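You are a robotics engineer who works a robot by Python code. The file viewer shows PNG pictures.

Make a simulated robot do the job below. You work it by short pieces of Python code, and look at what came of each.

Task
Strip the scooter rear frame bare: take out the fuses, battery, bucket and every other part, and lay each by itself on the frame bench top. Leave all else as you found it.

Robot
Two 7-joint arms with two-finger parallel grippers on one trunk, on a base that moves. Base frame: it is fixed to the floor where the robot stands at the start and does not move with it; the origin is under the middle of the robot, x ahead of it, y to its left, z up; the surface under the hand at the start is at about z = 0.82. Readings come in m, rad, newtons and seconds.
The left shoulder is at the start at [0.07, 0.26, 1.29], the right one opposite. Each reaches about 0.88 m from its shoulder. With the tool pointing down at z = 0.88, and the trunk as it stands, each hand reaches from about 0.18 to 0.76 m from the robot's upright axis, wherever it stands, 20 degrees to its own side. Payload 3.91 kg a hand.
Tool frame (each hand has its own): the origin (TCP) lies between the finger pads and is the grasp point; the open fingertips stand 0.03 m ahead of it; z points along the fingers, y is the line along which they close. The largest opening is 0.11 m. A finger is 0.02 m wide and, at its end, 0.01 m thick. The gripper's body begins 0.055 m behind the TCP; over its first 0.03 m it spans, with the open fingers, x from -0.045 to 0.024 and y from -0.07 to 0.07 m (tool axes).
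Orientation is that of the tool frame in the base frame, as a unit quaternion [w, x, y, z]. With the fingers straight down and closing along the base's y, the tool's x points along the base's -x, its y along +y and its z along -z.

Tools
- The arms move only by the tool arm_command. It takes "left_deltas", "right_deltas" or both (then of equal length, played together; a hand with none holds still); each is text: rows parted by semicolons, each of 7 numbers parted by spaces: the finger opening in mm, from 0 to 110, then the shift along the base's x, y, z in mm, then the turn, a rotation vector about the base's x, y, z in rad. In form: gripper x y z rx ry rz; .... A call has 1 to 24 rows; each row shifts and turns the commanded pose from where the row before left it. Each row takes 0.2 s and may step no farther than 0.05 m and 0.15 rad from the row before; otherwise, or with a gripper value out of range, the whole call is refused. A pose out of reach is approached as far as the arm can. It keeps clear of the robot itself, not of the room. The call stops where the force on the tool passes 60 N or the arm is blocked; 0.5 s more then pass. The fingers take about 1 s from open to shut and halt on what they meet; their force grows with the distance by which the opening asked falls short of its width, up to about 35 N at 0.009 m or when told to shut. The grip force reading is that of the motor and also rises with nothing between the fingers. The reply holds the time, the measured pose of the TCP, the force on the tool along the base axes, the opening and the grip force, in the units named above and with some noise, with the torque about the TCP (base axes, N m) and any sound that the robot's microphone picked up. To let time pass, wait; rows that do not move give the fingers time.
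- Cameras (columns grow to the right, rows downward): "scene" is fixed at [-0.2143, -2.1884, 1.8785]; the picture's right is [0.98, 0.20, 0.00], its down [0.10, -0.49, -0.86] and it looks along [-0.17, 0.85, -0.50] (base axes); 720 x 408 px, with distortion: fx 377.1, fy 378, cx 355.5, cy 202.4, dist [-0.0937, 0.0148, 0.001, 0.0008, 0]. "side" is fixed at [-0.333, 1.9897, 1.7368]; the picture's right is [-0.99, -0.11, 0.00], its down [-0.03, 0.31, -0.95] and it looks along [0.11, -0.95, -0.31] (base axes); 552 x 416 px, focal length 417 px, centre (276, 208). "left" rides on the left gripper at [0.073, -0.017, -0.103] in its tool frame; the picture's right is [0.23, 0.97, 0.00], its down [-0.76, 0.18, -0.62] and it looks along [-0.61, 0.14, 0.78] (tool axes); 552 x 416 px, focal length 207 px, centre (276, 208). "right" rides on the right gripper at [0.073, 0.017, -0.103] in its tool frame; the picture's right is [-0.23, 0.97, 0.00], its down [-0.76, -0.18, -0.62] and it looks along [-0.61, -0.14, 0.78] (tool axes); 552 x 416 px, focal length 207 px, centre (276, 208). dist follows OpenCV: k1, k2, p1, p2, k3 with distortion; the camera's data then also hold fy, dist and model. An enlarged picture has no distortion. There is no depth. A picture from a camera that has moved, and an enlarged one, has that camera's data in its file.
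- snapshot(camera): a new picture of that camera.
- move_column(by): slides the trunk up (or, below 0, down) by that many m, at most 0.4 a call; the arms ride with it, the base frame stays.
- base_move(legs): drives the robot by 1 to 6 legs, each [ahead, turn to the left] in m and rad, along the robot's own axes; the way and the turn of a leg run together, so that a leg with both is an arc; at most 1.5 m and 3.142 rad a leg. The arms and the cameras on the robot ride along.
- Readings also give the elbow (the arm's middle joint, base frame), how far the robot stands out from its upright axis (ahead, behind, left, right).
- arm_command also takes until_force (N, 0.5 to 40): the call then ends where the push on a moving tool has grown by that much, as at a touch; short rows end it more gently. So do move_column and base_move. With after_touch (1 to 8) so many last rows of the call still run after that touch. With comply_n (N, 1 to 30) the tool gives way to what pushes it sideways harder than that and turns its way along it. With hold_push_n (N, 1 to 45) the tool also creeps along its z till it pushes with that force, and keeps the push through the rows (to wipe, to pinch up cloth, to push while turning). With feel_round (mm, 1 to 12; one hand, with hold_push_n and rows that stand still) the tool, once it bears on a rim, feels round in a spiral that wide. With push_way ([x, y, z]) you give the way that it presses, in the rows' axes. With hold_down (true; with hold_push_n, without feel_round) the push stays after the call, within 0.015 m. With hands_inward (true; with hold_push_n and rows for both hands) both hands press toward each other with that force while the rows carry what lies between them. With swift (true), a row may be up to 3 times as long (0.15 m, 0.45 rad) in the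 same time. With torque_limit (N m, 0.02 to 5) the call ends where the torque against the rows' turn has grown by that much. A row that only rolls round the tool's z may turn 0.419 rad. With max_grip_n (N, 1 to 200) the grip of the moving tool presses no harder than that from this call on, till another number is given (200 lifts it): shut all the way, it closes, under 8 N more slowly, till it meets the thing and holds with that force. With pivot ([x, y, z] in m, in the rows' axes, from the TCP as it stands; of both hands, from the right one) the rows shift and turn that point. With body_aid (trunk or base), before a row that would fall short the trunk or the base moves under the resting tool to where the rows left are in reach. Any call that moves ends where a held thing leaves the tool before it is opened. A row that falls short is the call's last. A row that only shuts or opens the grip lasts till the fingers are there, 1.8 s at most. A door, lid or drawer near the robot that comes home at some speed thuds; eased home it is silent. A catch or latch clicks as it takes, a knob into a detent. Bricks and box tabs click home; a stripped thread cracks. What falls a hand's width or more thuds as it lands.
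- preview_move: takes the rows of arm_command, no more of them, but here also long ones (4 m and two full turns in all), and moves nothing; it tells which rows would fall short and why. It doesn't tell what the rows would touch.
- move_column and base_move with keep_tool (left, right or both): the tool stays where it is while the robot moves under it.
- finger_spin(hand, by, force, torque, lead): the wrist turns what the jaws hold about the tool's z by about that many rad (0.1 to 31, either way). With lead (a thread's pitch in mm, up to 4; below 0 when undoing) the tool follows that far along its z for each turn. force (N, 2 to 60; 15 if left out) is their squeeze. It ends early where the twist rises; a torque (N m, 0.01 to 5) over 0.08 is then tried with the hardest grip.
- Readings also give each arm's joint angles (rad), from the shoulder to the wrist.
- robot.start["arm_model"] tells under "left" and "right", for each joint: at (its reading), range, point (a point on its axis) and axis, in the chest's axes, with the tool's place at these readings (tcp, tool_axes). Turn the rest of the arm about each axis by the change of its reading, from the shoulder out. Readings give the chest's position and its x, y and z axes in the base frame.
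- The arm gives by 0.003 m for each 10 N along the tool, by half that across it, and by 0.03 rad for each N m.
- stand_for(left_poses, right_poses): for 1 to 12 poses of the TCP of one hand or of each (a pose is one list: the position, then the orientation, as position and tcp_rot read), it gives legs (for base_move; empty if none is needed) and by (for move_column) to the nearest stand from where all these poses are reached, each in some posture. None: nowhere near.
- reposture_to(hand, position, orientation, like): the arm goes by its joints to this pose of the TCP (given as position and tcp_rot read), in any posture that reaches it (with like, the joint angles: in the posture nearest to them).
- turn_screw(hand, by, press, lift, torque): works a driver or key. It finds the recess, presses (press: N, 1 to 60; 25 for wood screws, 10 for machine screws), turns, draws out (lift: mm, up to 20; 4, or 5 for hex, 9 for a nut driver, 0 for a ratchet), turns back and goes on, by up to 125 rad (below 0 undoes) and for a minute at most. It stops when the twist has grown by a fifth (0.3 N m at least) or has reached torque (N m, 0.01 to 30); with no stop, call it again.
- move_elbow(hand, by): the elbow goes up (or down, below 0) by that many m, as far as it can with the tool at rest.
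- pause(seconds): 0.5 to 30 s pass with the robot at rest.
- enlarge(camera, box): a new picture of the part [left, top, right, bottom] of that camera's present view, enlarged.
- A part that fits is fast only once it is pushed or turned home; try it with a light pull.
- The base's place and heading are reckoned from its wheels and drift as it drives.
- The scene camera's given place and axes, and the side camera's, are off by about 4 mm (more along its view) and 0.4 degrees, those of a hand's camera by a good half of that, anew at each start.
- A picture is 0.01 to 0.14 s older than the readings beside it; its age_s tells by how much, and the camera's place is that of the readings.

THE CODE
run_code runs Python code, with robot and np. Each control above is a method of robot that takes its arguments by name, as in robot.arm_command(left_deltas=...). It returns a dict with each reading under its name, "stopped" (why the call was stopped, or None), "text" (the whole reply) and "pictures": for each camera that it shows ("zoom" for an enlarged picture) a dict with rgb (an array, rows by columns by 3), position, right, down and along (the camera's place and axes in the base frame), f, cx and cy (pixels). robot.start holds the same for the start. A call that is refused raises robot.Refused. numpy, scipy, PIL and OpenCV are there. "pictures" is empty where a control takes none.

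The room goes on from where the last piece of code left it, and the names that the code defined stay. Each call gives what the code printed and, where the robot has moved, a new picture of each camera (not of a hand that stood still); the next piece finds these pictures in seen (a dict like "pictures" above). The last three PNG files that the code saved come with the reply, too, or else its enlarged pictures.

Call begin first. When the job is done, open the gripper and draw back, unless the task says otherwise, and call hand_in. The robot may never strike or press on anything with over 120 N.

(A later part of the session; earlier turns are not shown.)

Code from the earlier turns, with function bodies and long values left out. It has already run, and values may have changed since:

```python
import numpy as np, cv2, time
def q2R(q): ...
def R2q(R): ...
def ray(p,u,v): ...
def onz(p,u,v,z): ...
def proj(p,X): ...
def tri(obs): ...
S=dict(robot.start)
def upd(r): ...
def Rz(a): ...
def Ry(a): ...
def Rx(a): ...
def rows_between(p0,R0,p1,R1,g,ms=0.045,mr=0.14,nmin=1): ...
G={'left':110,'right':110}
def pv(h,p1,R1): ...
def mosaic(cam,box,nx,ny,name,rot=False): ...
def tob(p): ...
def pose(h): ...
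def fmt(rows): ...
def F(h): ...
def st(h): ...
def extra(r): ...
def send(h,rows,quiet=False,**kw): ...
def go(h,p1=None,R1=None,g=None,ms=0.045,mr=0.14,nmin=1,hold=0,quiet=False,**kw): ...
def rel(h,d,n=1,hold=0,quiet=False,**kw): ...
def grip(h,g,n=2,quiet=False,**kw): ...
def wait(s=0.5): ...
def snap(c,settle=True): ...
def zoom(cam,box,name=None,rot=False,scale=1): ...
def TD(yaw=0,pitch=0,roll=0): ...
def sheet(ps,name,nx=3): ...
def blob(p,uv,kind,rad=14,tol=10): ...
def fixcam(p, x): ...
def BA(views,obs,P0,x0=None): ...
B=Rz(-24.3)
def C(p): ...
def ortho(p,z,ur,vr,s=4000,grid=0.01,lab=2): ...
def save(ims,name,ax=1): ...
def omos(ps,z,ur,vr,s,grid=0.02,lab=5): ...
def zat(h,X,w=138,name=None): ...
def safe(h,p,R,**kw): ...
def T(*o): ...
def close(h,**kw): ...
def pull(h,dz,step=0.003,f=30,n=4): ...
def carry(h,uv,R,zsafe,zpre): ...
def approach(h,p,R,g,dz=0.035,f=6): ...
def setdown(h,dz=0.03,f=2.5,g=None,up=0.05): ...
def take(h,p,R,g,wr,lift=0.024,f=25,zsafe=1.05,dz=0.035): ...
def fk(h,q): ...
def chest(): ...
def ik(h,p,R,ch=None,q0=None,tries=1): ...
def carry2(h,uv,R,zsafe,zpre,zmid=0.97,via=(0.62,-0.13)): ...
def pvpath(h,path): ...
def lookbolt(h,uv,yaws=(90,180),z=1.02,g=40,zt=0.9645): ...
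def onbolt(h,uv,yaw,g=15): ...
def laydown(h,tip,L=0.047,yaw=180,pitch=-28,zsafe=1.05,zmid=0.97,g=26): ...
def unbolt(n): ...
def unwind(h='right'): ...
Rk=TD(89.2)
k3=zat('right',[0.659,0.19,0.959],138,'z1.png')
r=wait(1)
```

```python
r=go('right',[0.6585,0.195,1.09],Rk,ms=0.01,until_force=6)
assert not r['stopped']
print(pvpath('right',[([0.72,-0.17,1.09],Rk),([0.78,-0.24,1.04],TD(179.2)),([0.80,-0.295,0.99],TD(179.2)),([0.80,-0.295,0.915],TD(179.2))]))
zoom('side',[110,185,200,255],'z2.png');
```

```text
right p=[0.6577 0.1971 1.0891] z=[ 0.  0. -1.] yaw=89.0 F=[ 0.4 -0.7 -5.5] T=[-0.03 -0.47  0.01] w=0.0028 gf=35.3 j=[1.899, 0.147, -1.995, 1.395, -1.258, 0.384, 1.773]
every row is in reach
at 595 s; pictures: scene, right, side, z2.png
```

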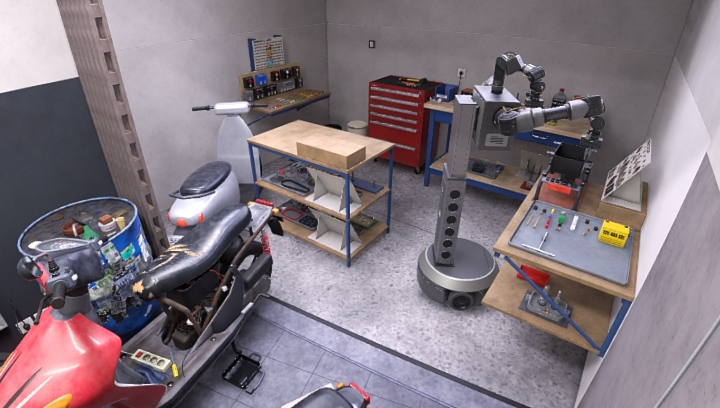

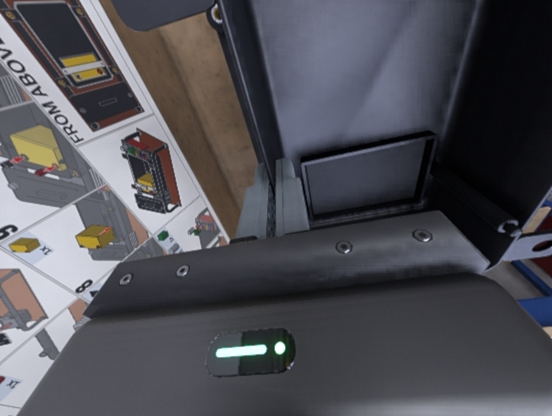

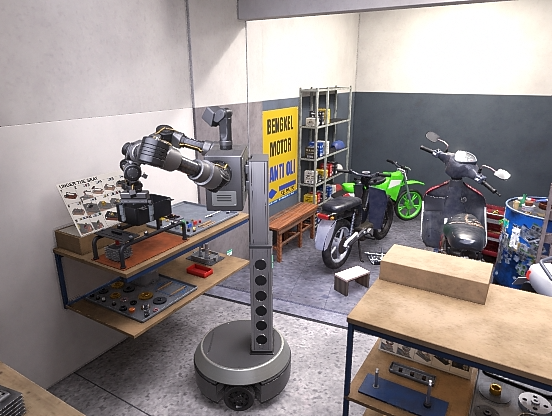

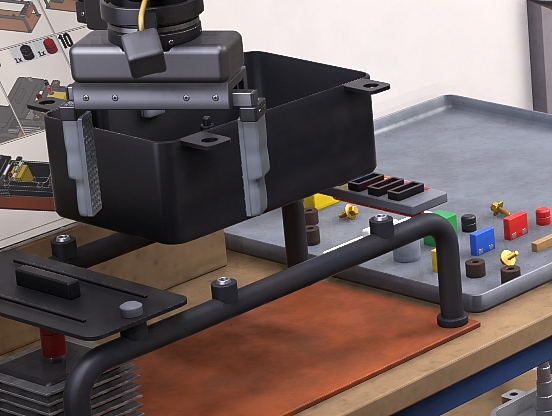

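```python
# bucket frame: origin L (middle of the rim at the pad end), axes a (towards pad end), w, c (up)
def buck(az,th):
    d=np.array([np.cos(np.radians(az)),np.sin(np.radians(az)),0]); z=np.array([0,0,1.]); t=np.radians(th)
    a=np.cos(t)*d-np.sin(t)*z; c=np.sin(t)*d+np.cos(t)*z; w=np.cross(c,a)
    return np.column_stack([a,w,c])
PHI=38; SG=0.145
Rb0=buck(90,0); Rt_b=Rb0.T@TD(90,PHI); pt_b=np.array([-SG,-0.0805,-0.03+0.03*np.cos(np.radians(PHI))])
print(Rb0@pt_b)
def tool_for(L,az,th):
    Rb=buck(az,th); return np.array(L)+Rb@pt_b, Rb@Rt_b
q=np.array([1.6,1.2,-2.15,1.7,-1.1,0.2,-2.3])
for L,az,th in [((0.80,-0.49,0.915),270,0),((0.80,-0.49,0.96),270,0),((0.74,-0.46,0.97),235,20),((0.72,-0.40,0.94),200,45),((0.78,-0.375,0.88),180,70),((0.82,-0.375,0.84),180,90),((0.82,-0.375,0.84),180,110),((0.82,-0.375,0.84),180,125),((0.82,-0.375,0.84),180,140),((0.89,-0.50,0.915),270,0)]:
    p,R=tool_for(L,az,th); e,q,el=ik('right',p,R,q0=q); print(az,th,p,np.round(R[:,2],2),round(e,3),np.round(q,2),el)
print(pvpath('right',[([0.70,-0.15,1.09],TD(130)),([0.73,-0.30,1.05],TD(200)),([0.72,-0.365,1.02],TD(269.2)),([0.72,-0.365,0.915],TD(269.2))]))
```

```text
[ 0.0805 -0.145  -0.0064]
270 0 [ 0.7195 -0.345   0.9086] [-0.   -0.62 -0.79] 0.0 [ 1.61  0.94 -2.37  1.6  -1.43 -0.24 -1.9 ] [ 0.6429 -0.3278  1.2826]
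270 0 [ 0.7195 -0.345   0.9536] [-0.   -0.62 -0.79] 0.003 [ 1.81  0.93 -2.53  1.71 -1.43 -0.16 -1.86] [ 0.6413 -0.329   1.3269]
235 20 [ 0.7535 -0.3004  1.0136] [-0.18 -0.25 -0.95] 0.0 [ 1.98  1.02 -2.41  1.49 -1.43  0.23 -1.65] [ 0.6228 -0.3604  1.3598]
200 45 [ 0.793  -0.2877  1.038 ] [ 0.11  0.04 -0.99] 0.0 [ 2.08  1.27 -2.26  1.61 -1.26  0.08 -1.09] [ 0.5756 -0.4359  1.3448]
180 70 [ 0.8356 -0.2945  1.0141] [ 0.53  0.   -0.85] 0.0 [ 1.99  1.39 -2.26  1.78 -0.9  -0.41 -0.77] [ 0.5499 -0.4671  1.3139]
180 90 [ 0.8264 -0.2945  0.985 ] [ 0.79  0.   -0.62] 0.0 [ 1.8   1.49 -2.4   1.93 -0.22 -0.8  -1.07] [ 0.5225 -0.4913  1.2852]
180 110 [ 0.7764 -0.2945  0.9784] [ 0.95 -0.   -0.31] 0.0 [ 1.2   1.34 -2.45  2.    1.31 -0.92 -1.96] [ 0.5472 -0.4636  1.2348]
180 125 [ 0.742  -0.2945  0.9624] [ 1.   -0.   -0.05] 0.0 [-0.13  1.13 -0.95  1.92  1.43 -0.52 -2.41] [ 0.4477 -0.4838  1.1112]
180 140 [ 0.713  -0.2945  0.9381] [ 0.98 -0.    0.21] 0.0 [-0.28  0.86 -0.71  1.7   1.43 -0.11 -2.42] [ 0.3816 -0.4547  1.0371]
270 0 [ 0.8095 -0.355   0.9086] [-0.   -0.62 -0.79] 0.0 [ 1.47  0.86 -2.16  1.08 -1.43 -0.22 -2.31] [ 0.6505 -0.2979  1.2513]
every row is in reach
at 595 s; pictures: scene, side
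```

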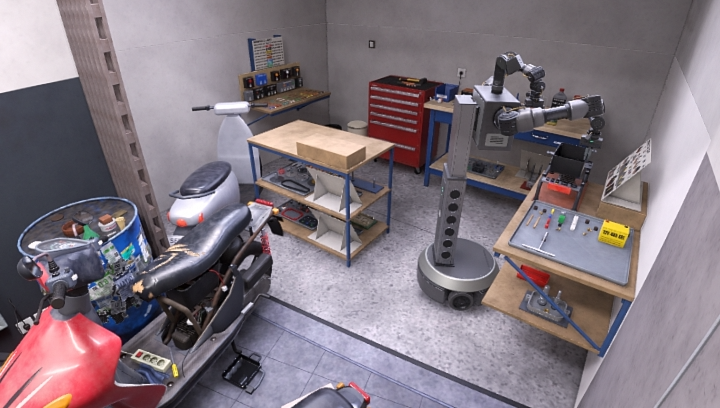

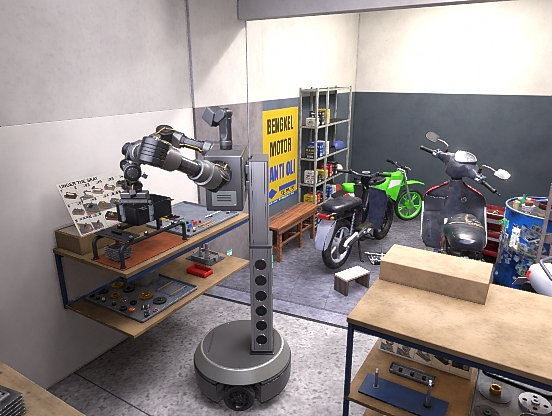

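```python
def path(h,pts,ms=0.025,mr=0.09,hold=1,**kw):
    p0,R0=pose(h); rows=[]
    for p,R in pts:
        rows+=rows_between(p0,R0,np.array(p,float),R,G[h],ms,mr); p0,R0=np.array(p,float),R
    return send(h,rows+[[G[h],0,0,0,0,0,0]]*hold,**kw)
path('right',[([0.70,-0.15,1.09],TD(130)),([0.73,-0.30,1.05],TD(200)),([0.72,-0.365,1.02],TD(269.2)),([0.72,-0.365,0.96],TD(269.2))])
wait(0.5)
zoom('scene',[510,170,660,290],'z1.png');
```

```text
right p=[ 0.7209 -0.363   0.9624] z=[ 0.001 -0.003 -1.   ] yaw=-91.0 F=[ 0.5 -0.1 -5.4] T=[ 0.03  0.44 -0.01] w=0.0028 gf=35.1 j=[2.023, 1.454, -2.334, 1.674, -1.255, 0.016, -2.402]
at 606 s; pictures: scene, right, side, z1.png
```

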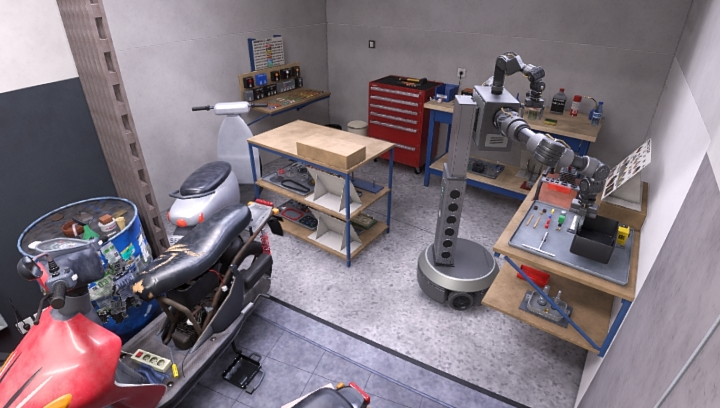

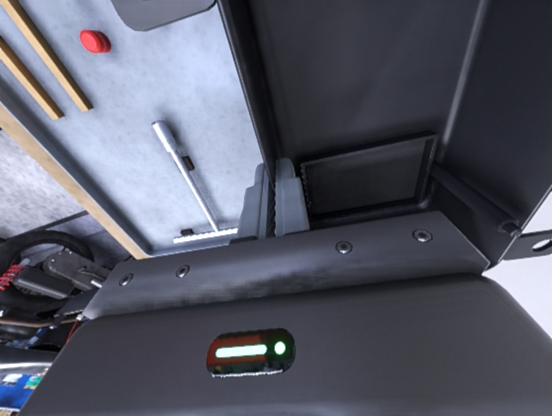

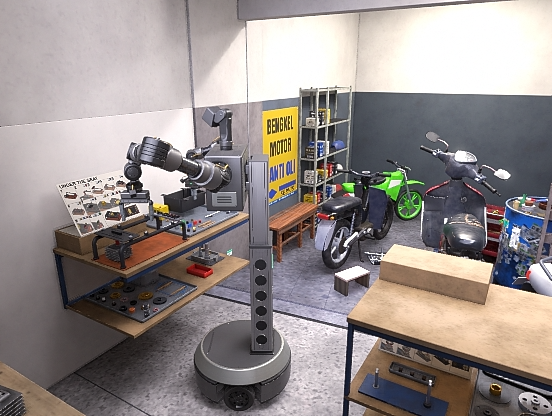

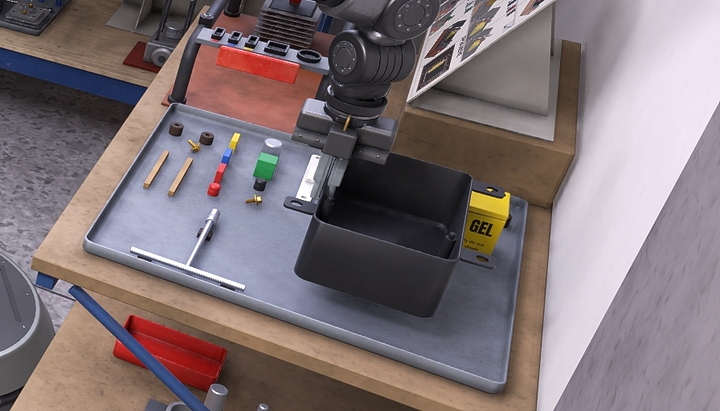

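```python
go('right',[0.72,-0.376,0.96],TD(269.2),hold=1); wait(0.5)
go('right',[0.72,-0.376,0.935],TD(269.2),ms=0.005,until_force=4); wait(0.5)
r=send('right',[[0,0,0,-1.5,0,0,0]]*22,until_force=4); wait(0.5); print(st('right'))
rel('right',[0,0,-0.0015],hold=2)
PB,RB_=pose('right')
zoom('scene',[540,190,660,280],'z1.png');
```

```text
right p=[ 0.7194 -0.3762  0.959 ] z=[-0.005 -0.004 -1.   ] yaw=-91.1 F=[-0.2 -0.3 -5.6] T=[0.06 0.45 0.01] w=0.0028 gf=34.5 j=[2.021, 1.473, -2.33, 1.648, -1.264, 0.017, -2.443]
right p=[ 0.7208 -0.3771  0.9374] z=[ 0.001  0.004 -1.   ] yaw=-90.6 F=[-0.4  0.4 -4.8] T=[ 0.04  0.47 -0.05] w=0.0028 gf=34.6 j=[1.888, 1.466, -2.276, 1.625, -1.176, 0.014, -2.464]
  >> stopped in row 14 (right hand): the force on the tool changed by as much as was asked; the commanded pose now lies on the row's line, as far along as the tool got
STOPPED stopped in row 14 (right hand): the force on the tool changed by as much as was asked; the commanded pose now lies on the row's line, as far along as the tool got
right p=[ 0.7198 -0.3774  0.9171] z=[ 0.002  0.003 -1.   ] yaw=-90.6 F=[ 0.  -0.5 -4. ] T=[-0.13  0.48 -0.02] w=0.0028 gf=35.3 j=[1.765, 1.45, -2.217, 1.606, -1.114, 0.005, -2.464]
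right p=[ 0.7198 -0.3774  0.9171] z=[ 0.002  0.003 -1.   ] yaw=-90.6 F=[-0.  -0.1 -5.1] T=[-0.07  0.45  0.05] w=0.0028 gf=35.1 j=[1.765, 1.45, -2.217, 1.606, -1.114, 0.005, -2.464]
right p=[ 0.72   -0.3772  0.9171] z=[ 0.002  0.003 -1.   ] yaw=-90.6 F=[-0.2  0.5 -1.9] T=[-0.12  0.41 -0.07] w=0.0028 gf=34.8 j=[1.763, 1.449, -2.217, 1.602, -1.114, 0.007, -2.464]
at 614 s; pictures: scene, right, side, z1.png
```

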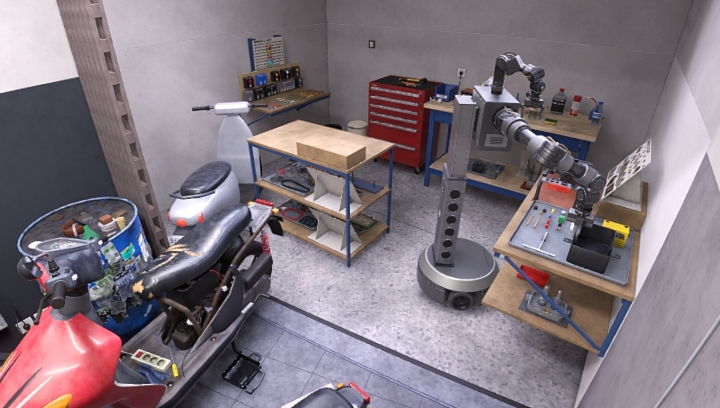

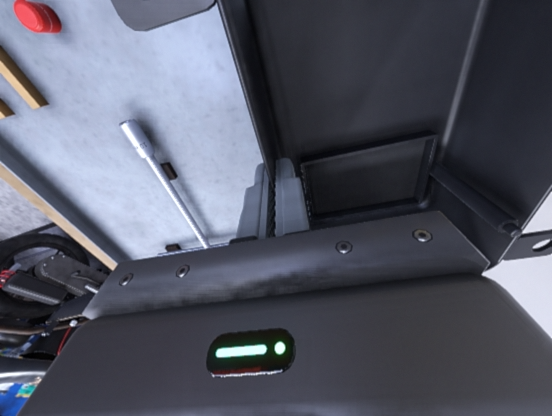

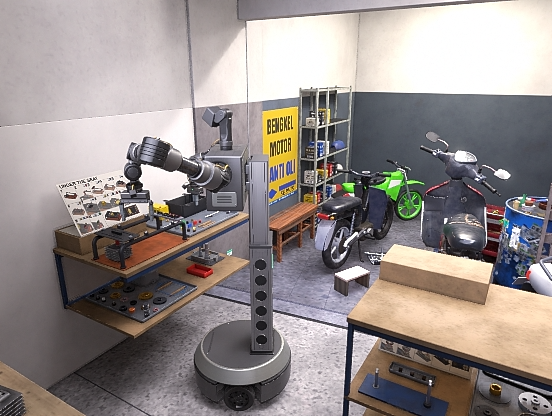

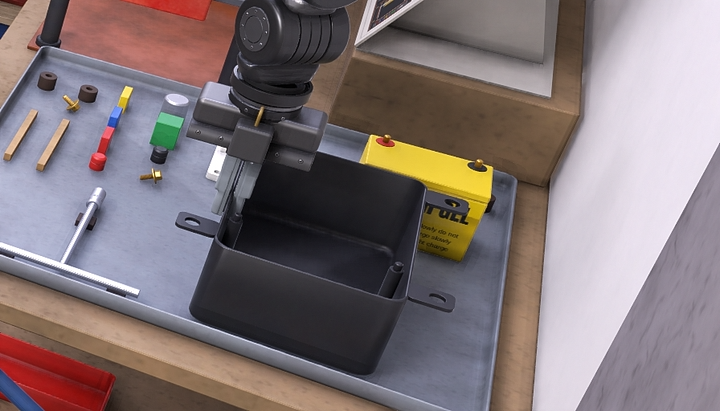

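```python
grip('right',20,3); wait(0.5)
rel('right',[0,0,0.04],n=3)
L0=np.array([0.8005,-0.4968,0.9143]); AZ0=269.4
pg,Rg=tool_for(L0,AZ0,0); print(pg)
safe('right',pg+[0,0,0.045],Rg,mr=0.09); wait(1)
def pourpath(keys,n=3):
    out=[]
    for (L1,a1,t1),(L2,a2,t2) in zip(keys[:-1],keys[1:]):
        for k in range(1,n+1):
            f=k/n; out.append(tool_for(np.array(L1)*(1-f)+np.array(L2)*f,a1*(1-f)+a2*f,t1*(1-f)+t2*f))
    return out
KEYS=[(L0+[0,0,0.045],AZ0,0),((0.77,-0.50,0.99),255,10),((0.72,-0.46,0.98),220,25),((0.71,-0.40,0.94),190,45),((0.77,-0.375,0.885),180,70),((0.82,-0.375,0.845),180,90),((0.82,-0.375,0.84),180,110),((0.82,-0.375,0.84),180,125),((0.82,-0.375,0.84),180,140)]
pp=pourpath(KEYS,2)
print(pvpath('right',pp))
k4=zat('right',pg,184,'z1.png')
```

```text
right p=[ 0.7196 -0.3771  0.9173] z=[ 0.002  0.003 -1.   ] yaw=-90.6 F=[ 0.7  0.2 -0.1] T=[-0.   -0.04 -0.02] w=0.0198 gf=0.1 j=[1.761, 1.449, -2.215, 1.604, -1.112, 0.007, -2.463]
right p=[ 0.7216 -0.3758  0.9573] z=[ 0.002  0.003 -1.   ] yaw=-90.6 F=[-0.8 -0.2 -0.3] T=[-0.02  0.   -0.01] w=0.0198 gf=0.0 j=[1.848, 1.487, -2.14, 1.637, -1.274, 0.002, -2.468]
[ 0.7215 -0.351   0.9079]
right p=[ 0.7196 -0.3508  0.953 ] z=[-0.003 -0.617 -0.787] yaw=-90.6 F=[ 0.1  0.4 -0.3] T=[ 0.03  0.01 -0.01] w=0.0198 gf=0.0 j=[1.799, 0.965, -2.48, 1.695, -1.468, -0.182, -1.883]
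right hand would fall short: row 17 (row 17: joint 5 at its end (1 is at the shoulder); short by 0.005 m and 0.035 rad; another posture of the arm reaches the last pose; with body_aid the robot looks for a place from which the rows are in reach)
at 621 s; pictures: scene, right, side, z1.png
```

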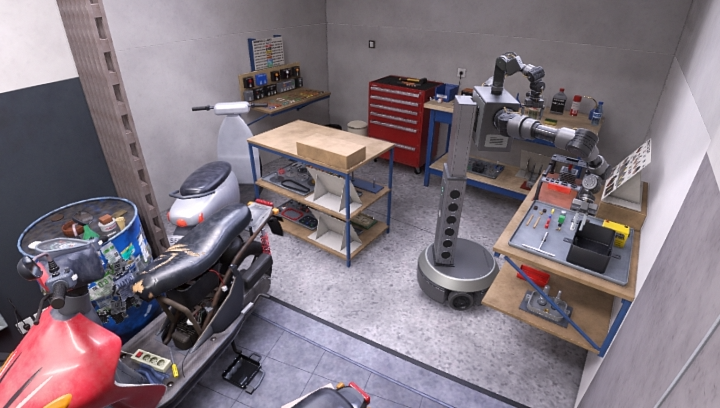

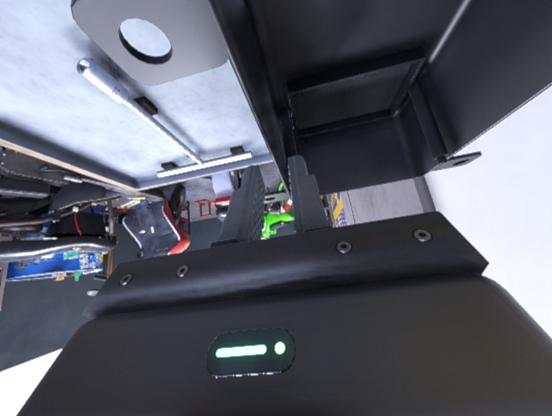

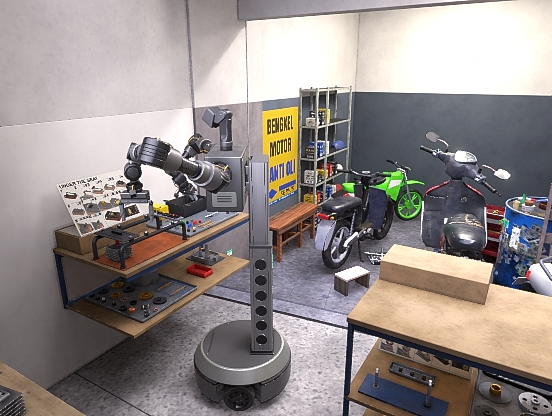

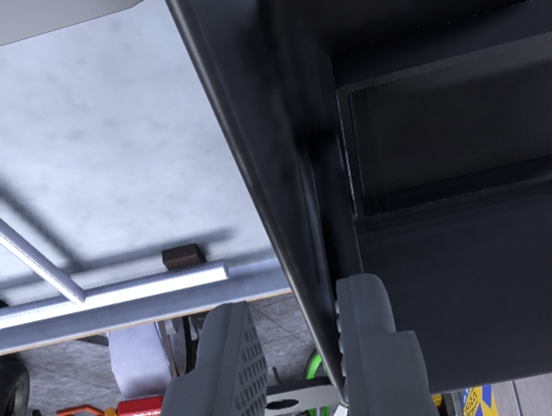

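```python
def mkkeys(az,L):
    L=np.array(L); d=np.array([np.cos(np.radians(az)),np.sin(np.radians(az))])
    f=lambda off,z:(L[0]+off*d[0],L[1]+off*d[1],z)
    return [(L0+[0,0,0.045],AZ0,0),((0.78,-0.50,0.985),(AZ0*2+az)/3,10),(f(0.08,0.945),az,40),(f(0.04,0.885),az,70),(f(0,0.845),az,90),(f(0,0.84),az,105),(f(0,0.84),az,120),(f(0,0.84),az,130),(f(0,0.84),az,140)]
for az in (150,165,200,215,230):
    K=mkkeys(az,(0.81,-0.38)); print(az,pvpath('right',pourpath(K,2)))
    q=np.array(S['right_joint angles'])
    for k in K[3:]:
        p,R=tool_for(*k); e,q,el=ik('right',p,R,q0=q); print('   ',k[2],round(e,3),np.round(q,2),np.round(el,2))
```

```text
150 right hand would fall short: row 4, 5, 6, 7, 8, 17, 18, 19, 20, 21, 22 (row 4: joint 3, 5 at its end (1 is at the shoulder); short by 0.008 m and 0.052 rad; another posture of the arm reaches the last pose; with body_aid the robot looks for a place from which the rows are in reach)
    70 0.0 [ 1.86  1.21 -2.13  1.58 -1.18 -0.45 -0.2 ] [ 0.59 -0.41  1.32]
    90 0.0 [ 1.72  1.17 -2.21  1.73 -1.08 -0.93  0.02] [ 0.6 -0.4  1.3]
    105 0.031 [ 1.69  0.88 -2.53  1.82 -1.43 -1.15  0.8 ] [ 0.65 -0.31  1.3 ]
    120 0.0 [ 1.07  1.15 -1.81  1.89 -0.54 -1.85 -0.38] [ 0.59 -0.4   1.2 ]
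    130 0.066 [ 1.38  0.96 -2.51  1.87 -0.   -1.97 -0.47] [ 0.63 -0.34  1.22]
    140 0.267 [ 1.34  0.92 -2.53  1.85 -0.08 -1.97 -0.36] [ 0.63 -0.33  1.21]
165 right hand would fall short: row 16 (row 16: the arm can't take that pose from this posture; short by 0.006 m and 0.035 rad; another posture of the arm reaches the last pose; with body_aid the robot looks for a place from which the rows are in reach)
    70 0.0 [ 1.92  1.32 -2.17  1.72 -1.06 -0.46 -0.46] [ 0.57 -0.45  1.32]
    90 0.0 [ 1.77  1.36 -2.28  1.89 -0.64 -0.96 -0.55] [ 0.56 -0.46  1.29]
    105 0.0 [ 1.48  1.3  -2.53  2.    0.9  -1.3  -1.59] [ 0.57 -0.45  1.25]
    120 0.0 [-0.09  0.9  -0.64  1.95  1.43 -0.75 -2.79] [ 0.43 -0.44  1.04]
    130 0.0 [-0.16  0.76 -0.58  1.86  1.43 -0.45 -2.8 ] [ 0.39 -0.42  1.  ]
    140 0.0 [-0.18  0.63 -0.55  1.71  1.43 -0.17 -2.72] [ 0.37 -0.39  0.98]
200 every row is in reach
    70 0.0 [ 2.06  1.58 -2.22  1.87 -0.9  -0.28 -1.21] [ 0.5  -0.51  1.28]
    90 0.0 [ 2.03  1.77 -2.48  1.97 -0.23 -0.43 -1.56] [ 0.44 -0.54  1.24]
    105 0.0 [ 1.52  1.69 -2.53  2.    0.66 -0.39 -1.8 ] [ 0.45 -0.53  1.27]
    120 0.0 [ 0.52  1.45 -1.99  1.87  1.43 -0.29 -1.95] [ 0.49 -0.5   1.22]
    130 0.0 [-0.37  1.28 -0.98  1.75  1.43 -0.08 -2.02] [ 0.44 -0.52  1.16]
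    140 0.0 [-0.47  1.06 -0.75  1.58  1.43  0.16 -2.  ] [ 0.38 -0.51  1.1 ]
215 right hand would fall short: row 18 (row 18: joint 2, 3 at its end (1 is at the shoulder); short by 0.011 m and 0.07 rad; another posture of the arm reaches the last pose; with body_aid the robot looks for a place from which the rows are in reach)
    70 0.0 [ 2.1   1.67 -2.2   1.85 -0.93 -0.12 -1.53] [ 0.47 -0.52  1.27]
    90 0.0 [ 2.13  1.9  -2.43  1.9  -0.4  -0.12 -1.81] [ 0.4  -0.55  1.22]
    105 0.0 [ 1.72  1.87 -2.53  1.89  0.34  0.04 -1.88] [ 0.39 -0.55  1.25]
    120 0.0 [ 0.86  1.49 -2.43  1.66  1.43  0.01 -1.72] [ 0.49 -0.51  1.24]
    130 0.0 [-0.45  1.33 -0.96  1.52  1.43  0.21 -1.73] [ 0.44 -0.52  1.18]
    140 0.0 [-0.52  1.09 -0.67  1.31  1.43  0.45 -1.66] [ 0.38 -0.51  1.11]
230 every row is in reach
    70 0.0 [ 2.12  1.73 -2.17  1.8  -0.99  0.06 -1.84] [ 0.46 -0.53  1.26]
    90 0.0 [ 2.24  1.96 -2.38  1.77 -0.65  0.18 -2.08] [ 0.39 -0.54  1.2 ]
    105 0.0 [ 2.27  2.16 -2.4   1.69 -0.52  0.41 -2.26] [ 0.33 -0.54  1.15]
    120 0.0 [ 2.34  2.3  -2.46  1.54 -0.44  0.71 -2.39] [ 0.3  -0.52  1.11]
    130 0.0 [ 2.42  2.36 -2.52  1.4  -0.4   0.94 -2.46] [ 0.3  -0.51  1.08]
    140 0.0 [ 2.56  2.41 -2.53  1.18 -0.59  1.18 -2.66] [ 0.31 -0.49  1.05]
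at 621 s; pictures: scene, side
```

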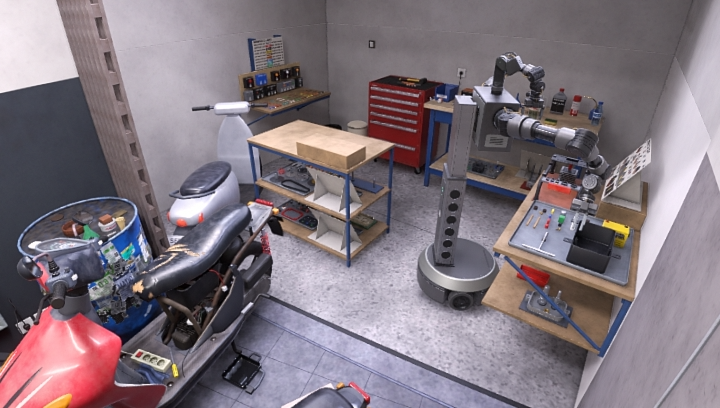

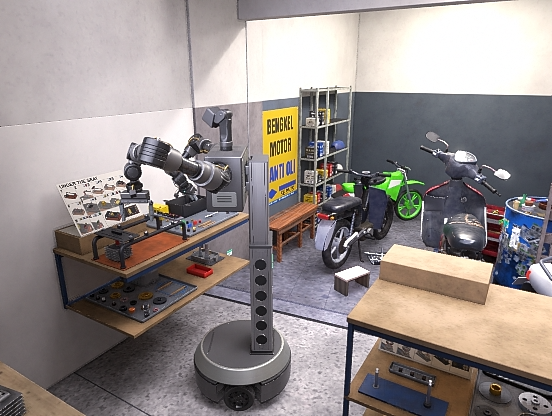

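```python
pg=np.array([0.7205,-0.351,0.9079])
r=go('right',pg,Rg,ms=0.004,until_force=4); wait(0.5)
assert not r['stopped']
close('right')
pg1,Rg1=pose('right')
Rb=buck(AZ0,0); Rt_b=Rb.T@Rg1; pt_b=Rb.T@(pg1-L0); print(pt_b)
ref=snap('right')
r=go('right',pg+[0,0,0.045],Rg,ms=0.006); wait(1); print(st('right'))
zoom('scene',[540,170,660,280],'z1.png');
```

```text
right p=[ 0.7219 -0.3508  0.9085] z=[-0.006 -0.612 -0.791] yaw=-90.4 F=[ 0.2 -0.  -0.7] T=[ 0.   -0.05 -0.05] w=0.0198 gf=0.0 j=[1.67, 0.929, -2.468, 1.6, -1.37, -0.199, -1.904]
right p=[ 0.7216 -0.3511  0.9085] z=[-0.008 -0.61  -0.792] yaw=-90.7 F=[-1.7  1.2  0.5] T=[-0.75 -0.18 -0.07] w=0.003 gf=34.9 j=[1.67, 0.93, -2.468, 1.6, -1.37, -0.199, -1.902]
[-0.1448 -0.0804 -0.0058]
right p=[ 0.7213 -0.3513  0.9536] z=[-0.016 -0.62  -0.785] yaw=-91.1 F=[ 0.  -1.  -5.3] T=[0.18 0.48 0.  ] w=0.003 gf=34.9 j=[1.761, 0.96, -2.452, 1.669, -1.473, -0.182, -1.888]
right p=[ 0.7212 -0.3514  0.9535] z=[-0.016 -0.62  -0.785] yaw=-91.1 F=[-0.3  0.3 -6.4] T=[ 0.19  0.46 -0.02] w=0.003 gf=34.8 j=[1.761, 0.96, -2.452, 1.669, -1.473, -0.182, -1.888]
at 630 s; pictures: scene, right, side, z1.png
```

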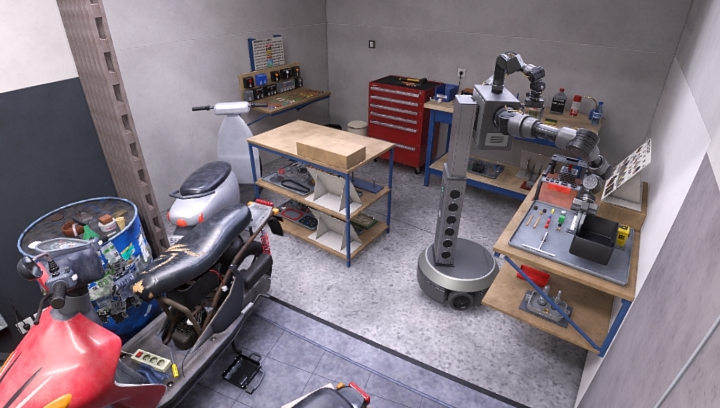

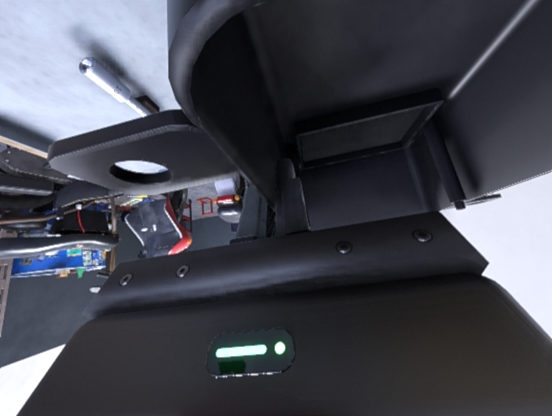

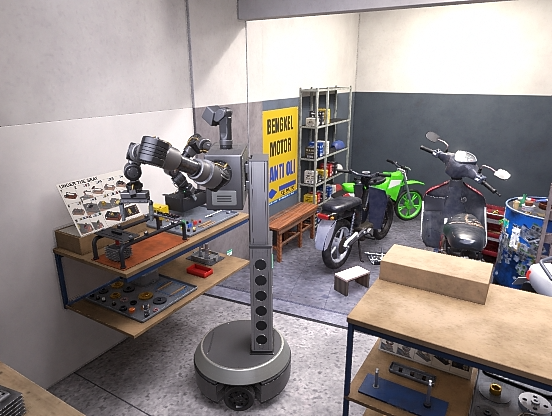

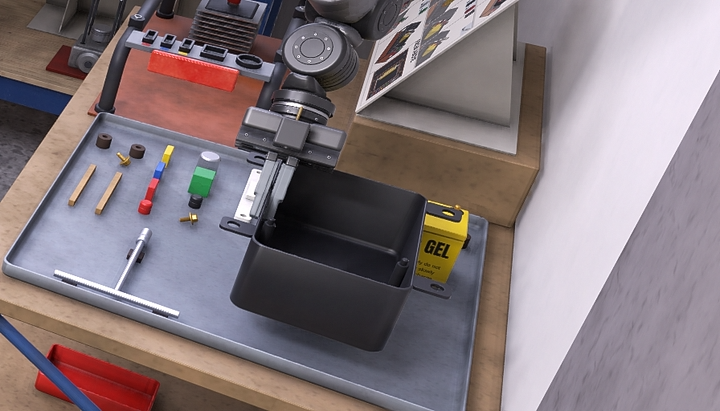

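```python
K=mkkeys(230,(0.805,-0.375))
print(pvpath('right',pourpath(K,2)))
v0=snap('right')
r=path('right',pourpath(K[:3],3),ms=0.015,mr=0.06); print(S['right_elbow']); v1=snap('right')
r=path('right',pourpath(K[2:4],3),ms=0.015,mr=0.06); print(S['right_elbow']); v2=snap('right')
sheet([ref,v0,v1,v2],'s.png',2)
zoom('scene',[520,150,670,290],'z1.png');
```

```text
every row is in reach
right p=[ 0.7644 -0.2957  1.034 ] z=[ 0.028  0.036 -0.999] yaw=-130.0 F=[ 0.1 -0.6 -6.7] T=[0.22 0.42 0.01] w=0.003 gf=34.7 j=[2.143, 1.279, -2.318, 1.651, -1.321, 0.14, -1.593]
[0.3345, -0.6371, 1.3435]
right p=[ 0.754  -0.313   1.0182] z=[ 0.348  0.407 -0.844] yaw=-130.5 F=[-0.3  0.6 -6.5] T=[ 0.09  0.5  -0.03] w=0.003 gf=34.9 j=[2.161, 1.742, -2.215, 1.827, -0.99, 0.033, -1.824]
[0.1956, -0.6716, 1.2578]
at 638 s; pictures: scene, right, side, s.png, z1.png
```

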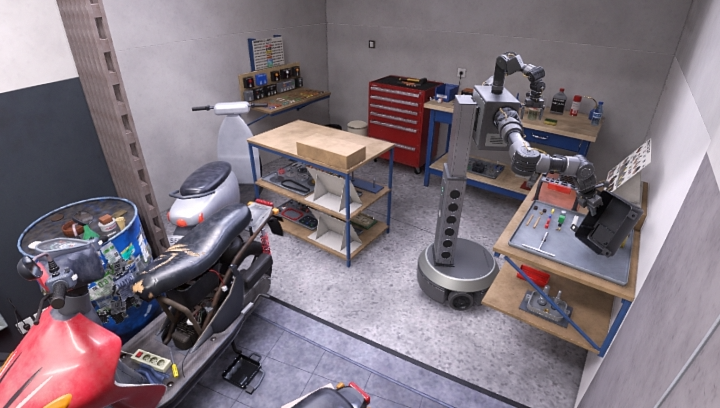

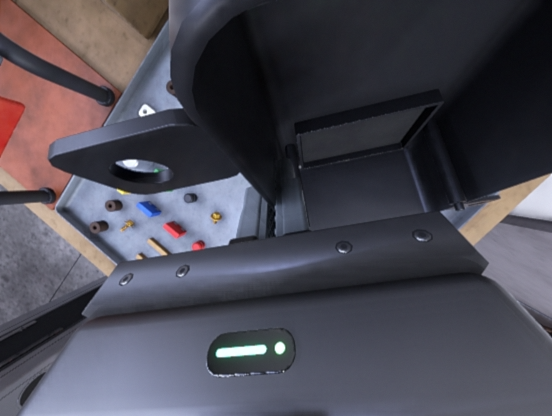

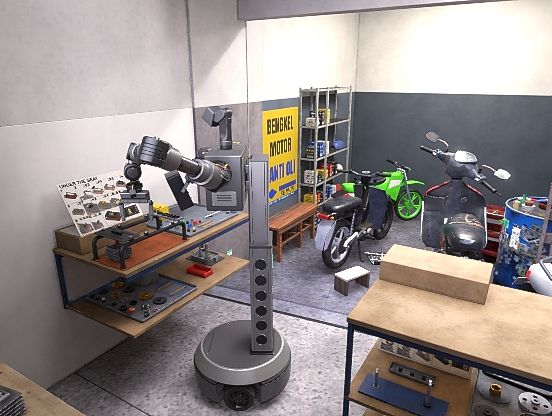

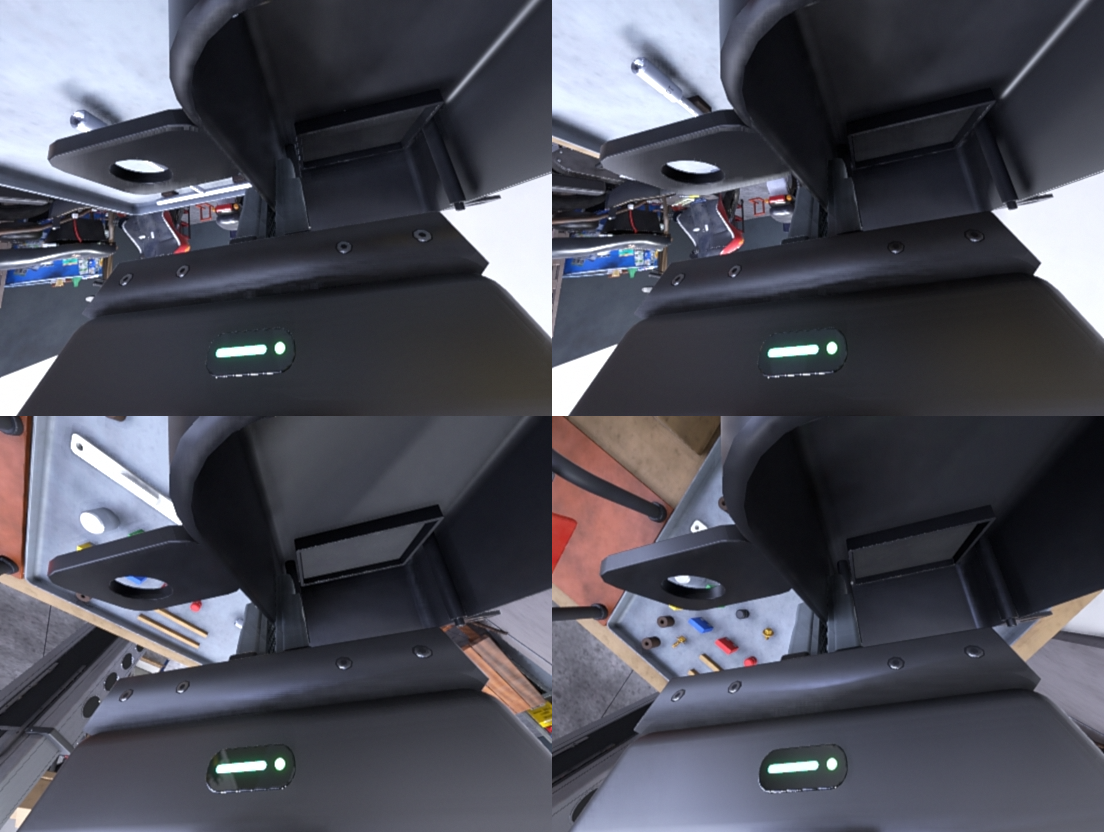

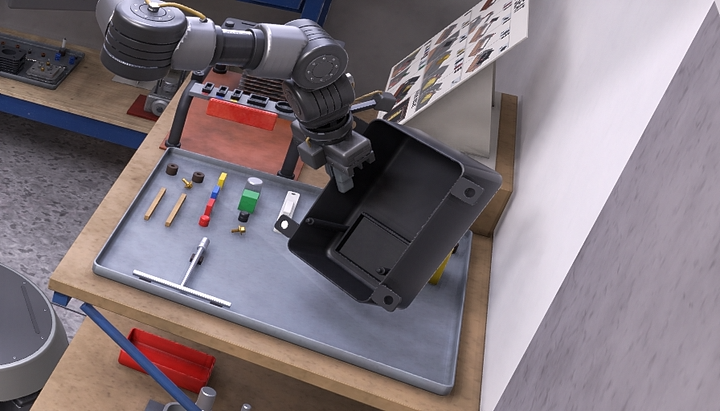

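```python
r=path('right',pourpath(K[3:5],3),ms=0.008,mr=0.04,until_force=6); v1=snap('right'); s1=zoom('scene',[540,180,660,280])
if not r['stopped']:
    r=path('right',pourpath(K[4:6],3),ms=0.008,mr=0.03,until_force=6); wait(1); v2=snap('right'); s2=zoom('scene',[540,180,660,280])
    sheet([v1,v2],'s.png',2); sheet([s1,s2],'s2.png',2)
```

```text
right p=[ 0.749  -0.3196  0.9876] z=[ 0.501  0.607 -0.617] yaw=-129.9 F=[-0.2  0.4 -6.6] T=[ 0.04  0.59 -0.04] w=0.003 gf=34.5 j=[2.077, 1.904, -2.384, 1.787, -0.468, 0.194, -2.021]
right p=[ 0.7214 -0.3471  0.9825] z=[ 0.593  0.707 -0.384] yaw=-129.9 F=[ 0.2  0.3 -6.2] T=[ 0.07  0.58 -0.01] w=0.003 gf=34.8 j=[2.126, 2.091, -2.475, 1.724, -0.272, 0.429, -2.176]
at 644 s; pictures: scene, right, side, s.png, s2.png
```

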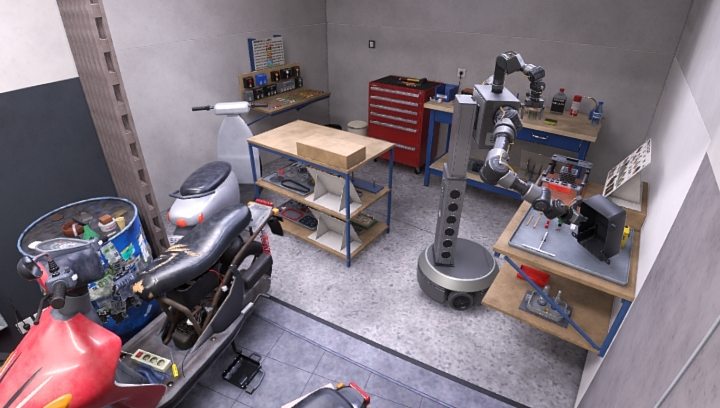

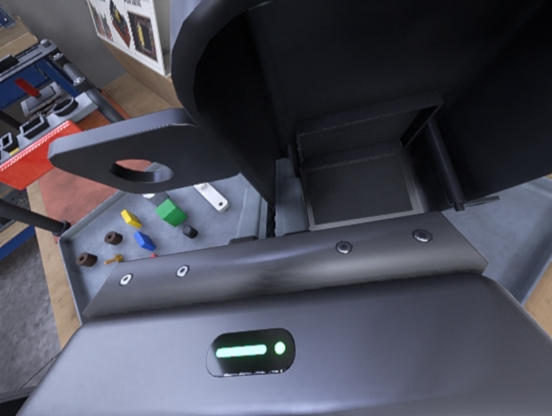

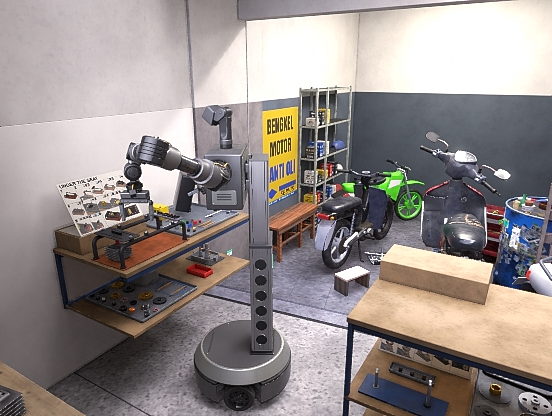

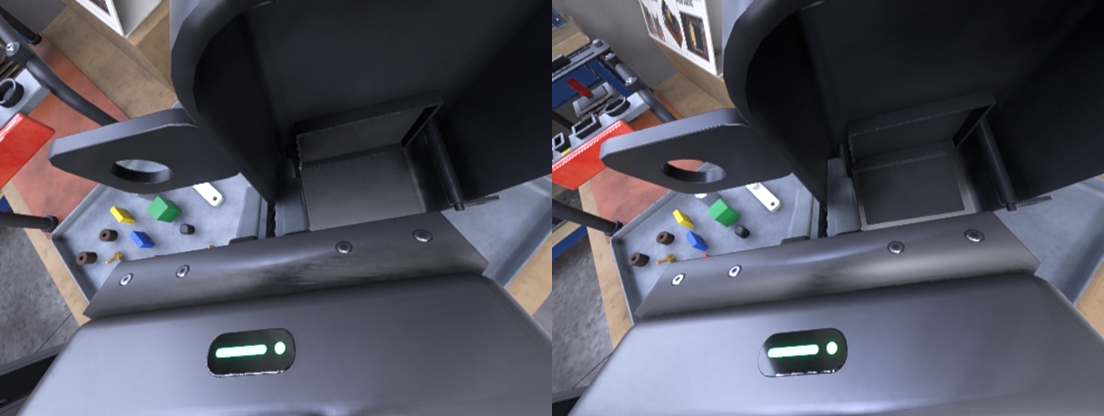

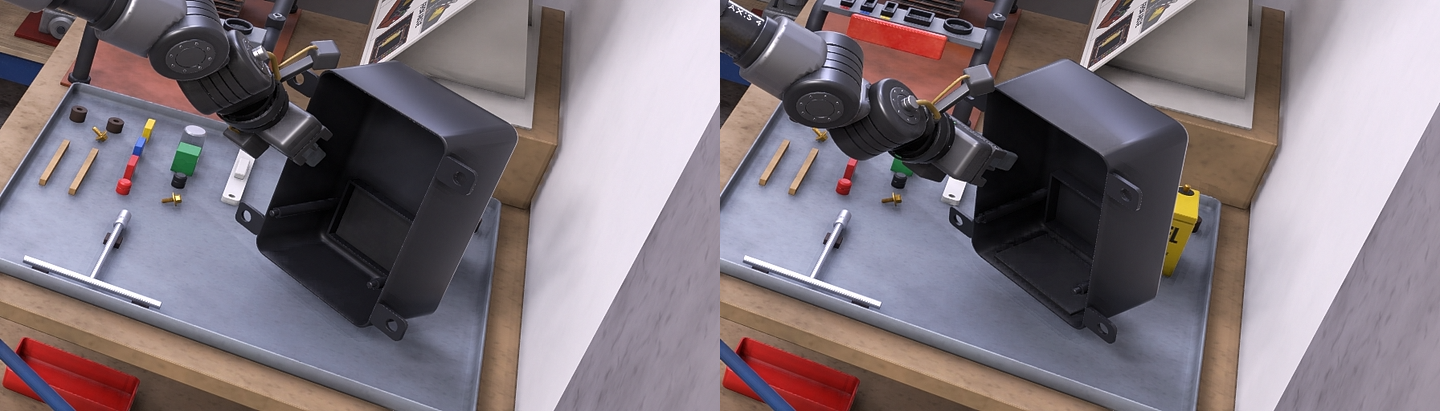

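```python
Lp=np.array([0.805,-0.375,0.836])
sv=[]
for th in (115,123):
    p,R=tool_for(Lp,230,th)
    r=path('right',[(p,R)],ms=0.005,mr=0.02,until_force=5); wait(1); print(B.T@S['right_elbow'])
    sv.append(zoom('scene',[520,190,640,280]))
    if r['stopped']: break
sheet(sv,'s2.png',2)
```

```text
right p=[ 0.71   -0.3664  0.9706] z=[ 0.63   0.745 -0.22 ] yaw=-130.2 F=[ 0.3  0.7 -6.3] T=[0.05 0.58 0.02] w=0.003 gf=35.2 j=[2.255, 2.222, -2.529, 1.613, -0.281, 0.62, -2.293]
[ 0.3102 -0.5378  1.1429]
right p=[ 0.6955 -0.3797  0.9605] z=[ 0.641  0.763 -0.082] yaw=-130.0 F=[ 0.  -0.1 -6.2] T=[0.03 0.63 0.  ] w=0.003 gf=35.4 j=[2.33, 2.297, -2.573, 1.504, -0.26, 0.801, -2.363]
[ 0.3008 -0.5264  1.1175]
at 651 s; pictures: scene, right, side, s2.png
```

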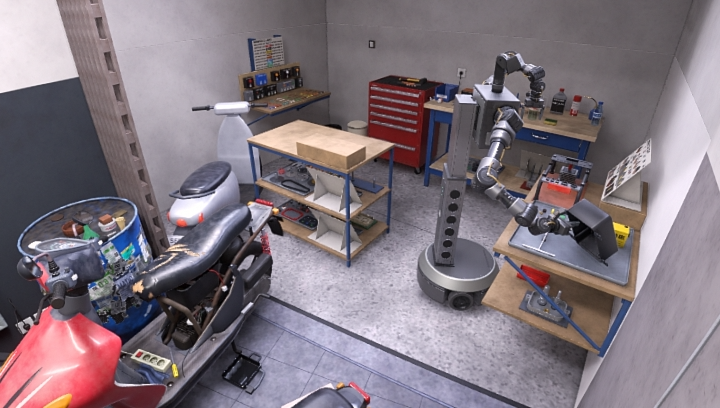

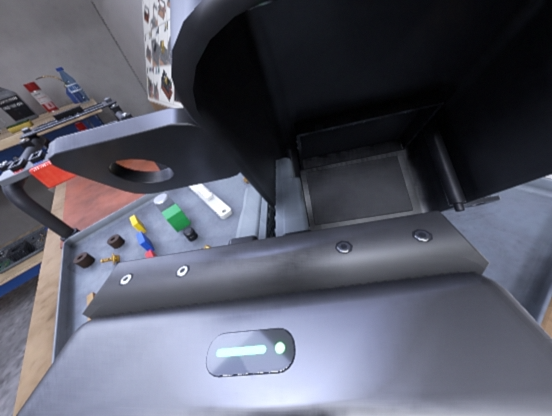

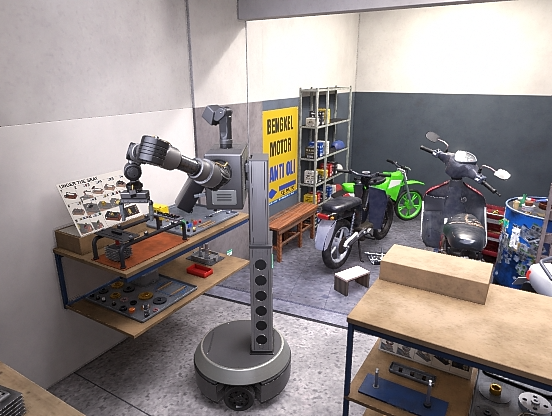

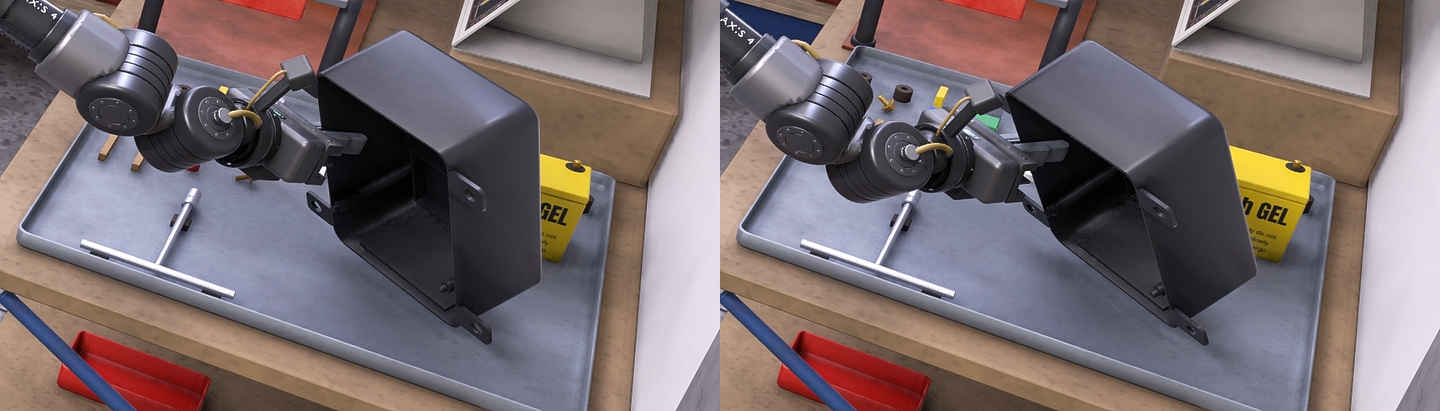

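```python
sv=[]
p,R=tool_for(Lp,230,130)
print(pvpath('right',[tool_for(Lp,230,t) for t in (130,136,142)]))
r=path('right',[(p,R)],ms=0.005,mr=0.02,until_force=4); wait(1.5); print(B.T@S['right_elbow'])
sv.append(zoom('scene',[520,190,640,280])); 
zoom('side',[160,160,250,230],'z1.png')
sheet(sv,'s2.png',1)
```

```text
every row is in reach
right p=[ 0.6863 -0.3916  0.9504] z=[0.641 0.766 0.044] yaw=-129.9 F=[ 0.5  0.2 -5.6] T=[0.04 0.54 0.05] w=0.003 gf=35.3 j=[2.416, 2.358, -2.578, 1.391, -0.318, 0.958, -2.44]
[ 0.2937 -0.5079  1.0918]
at 654 s; pictures: scene, right, side, z1.png, s2.png
```

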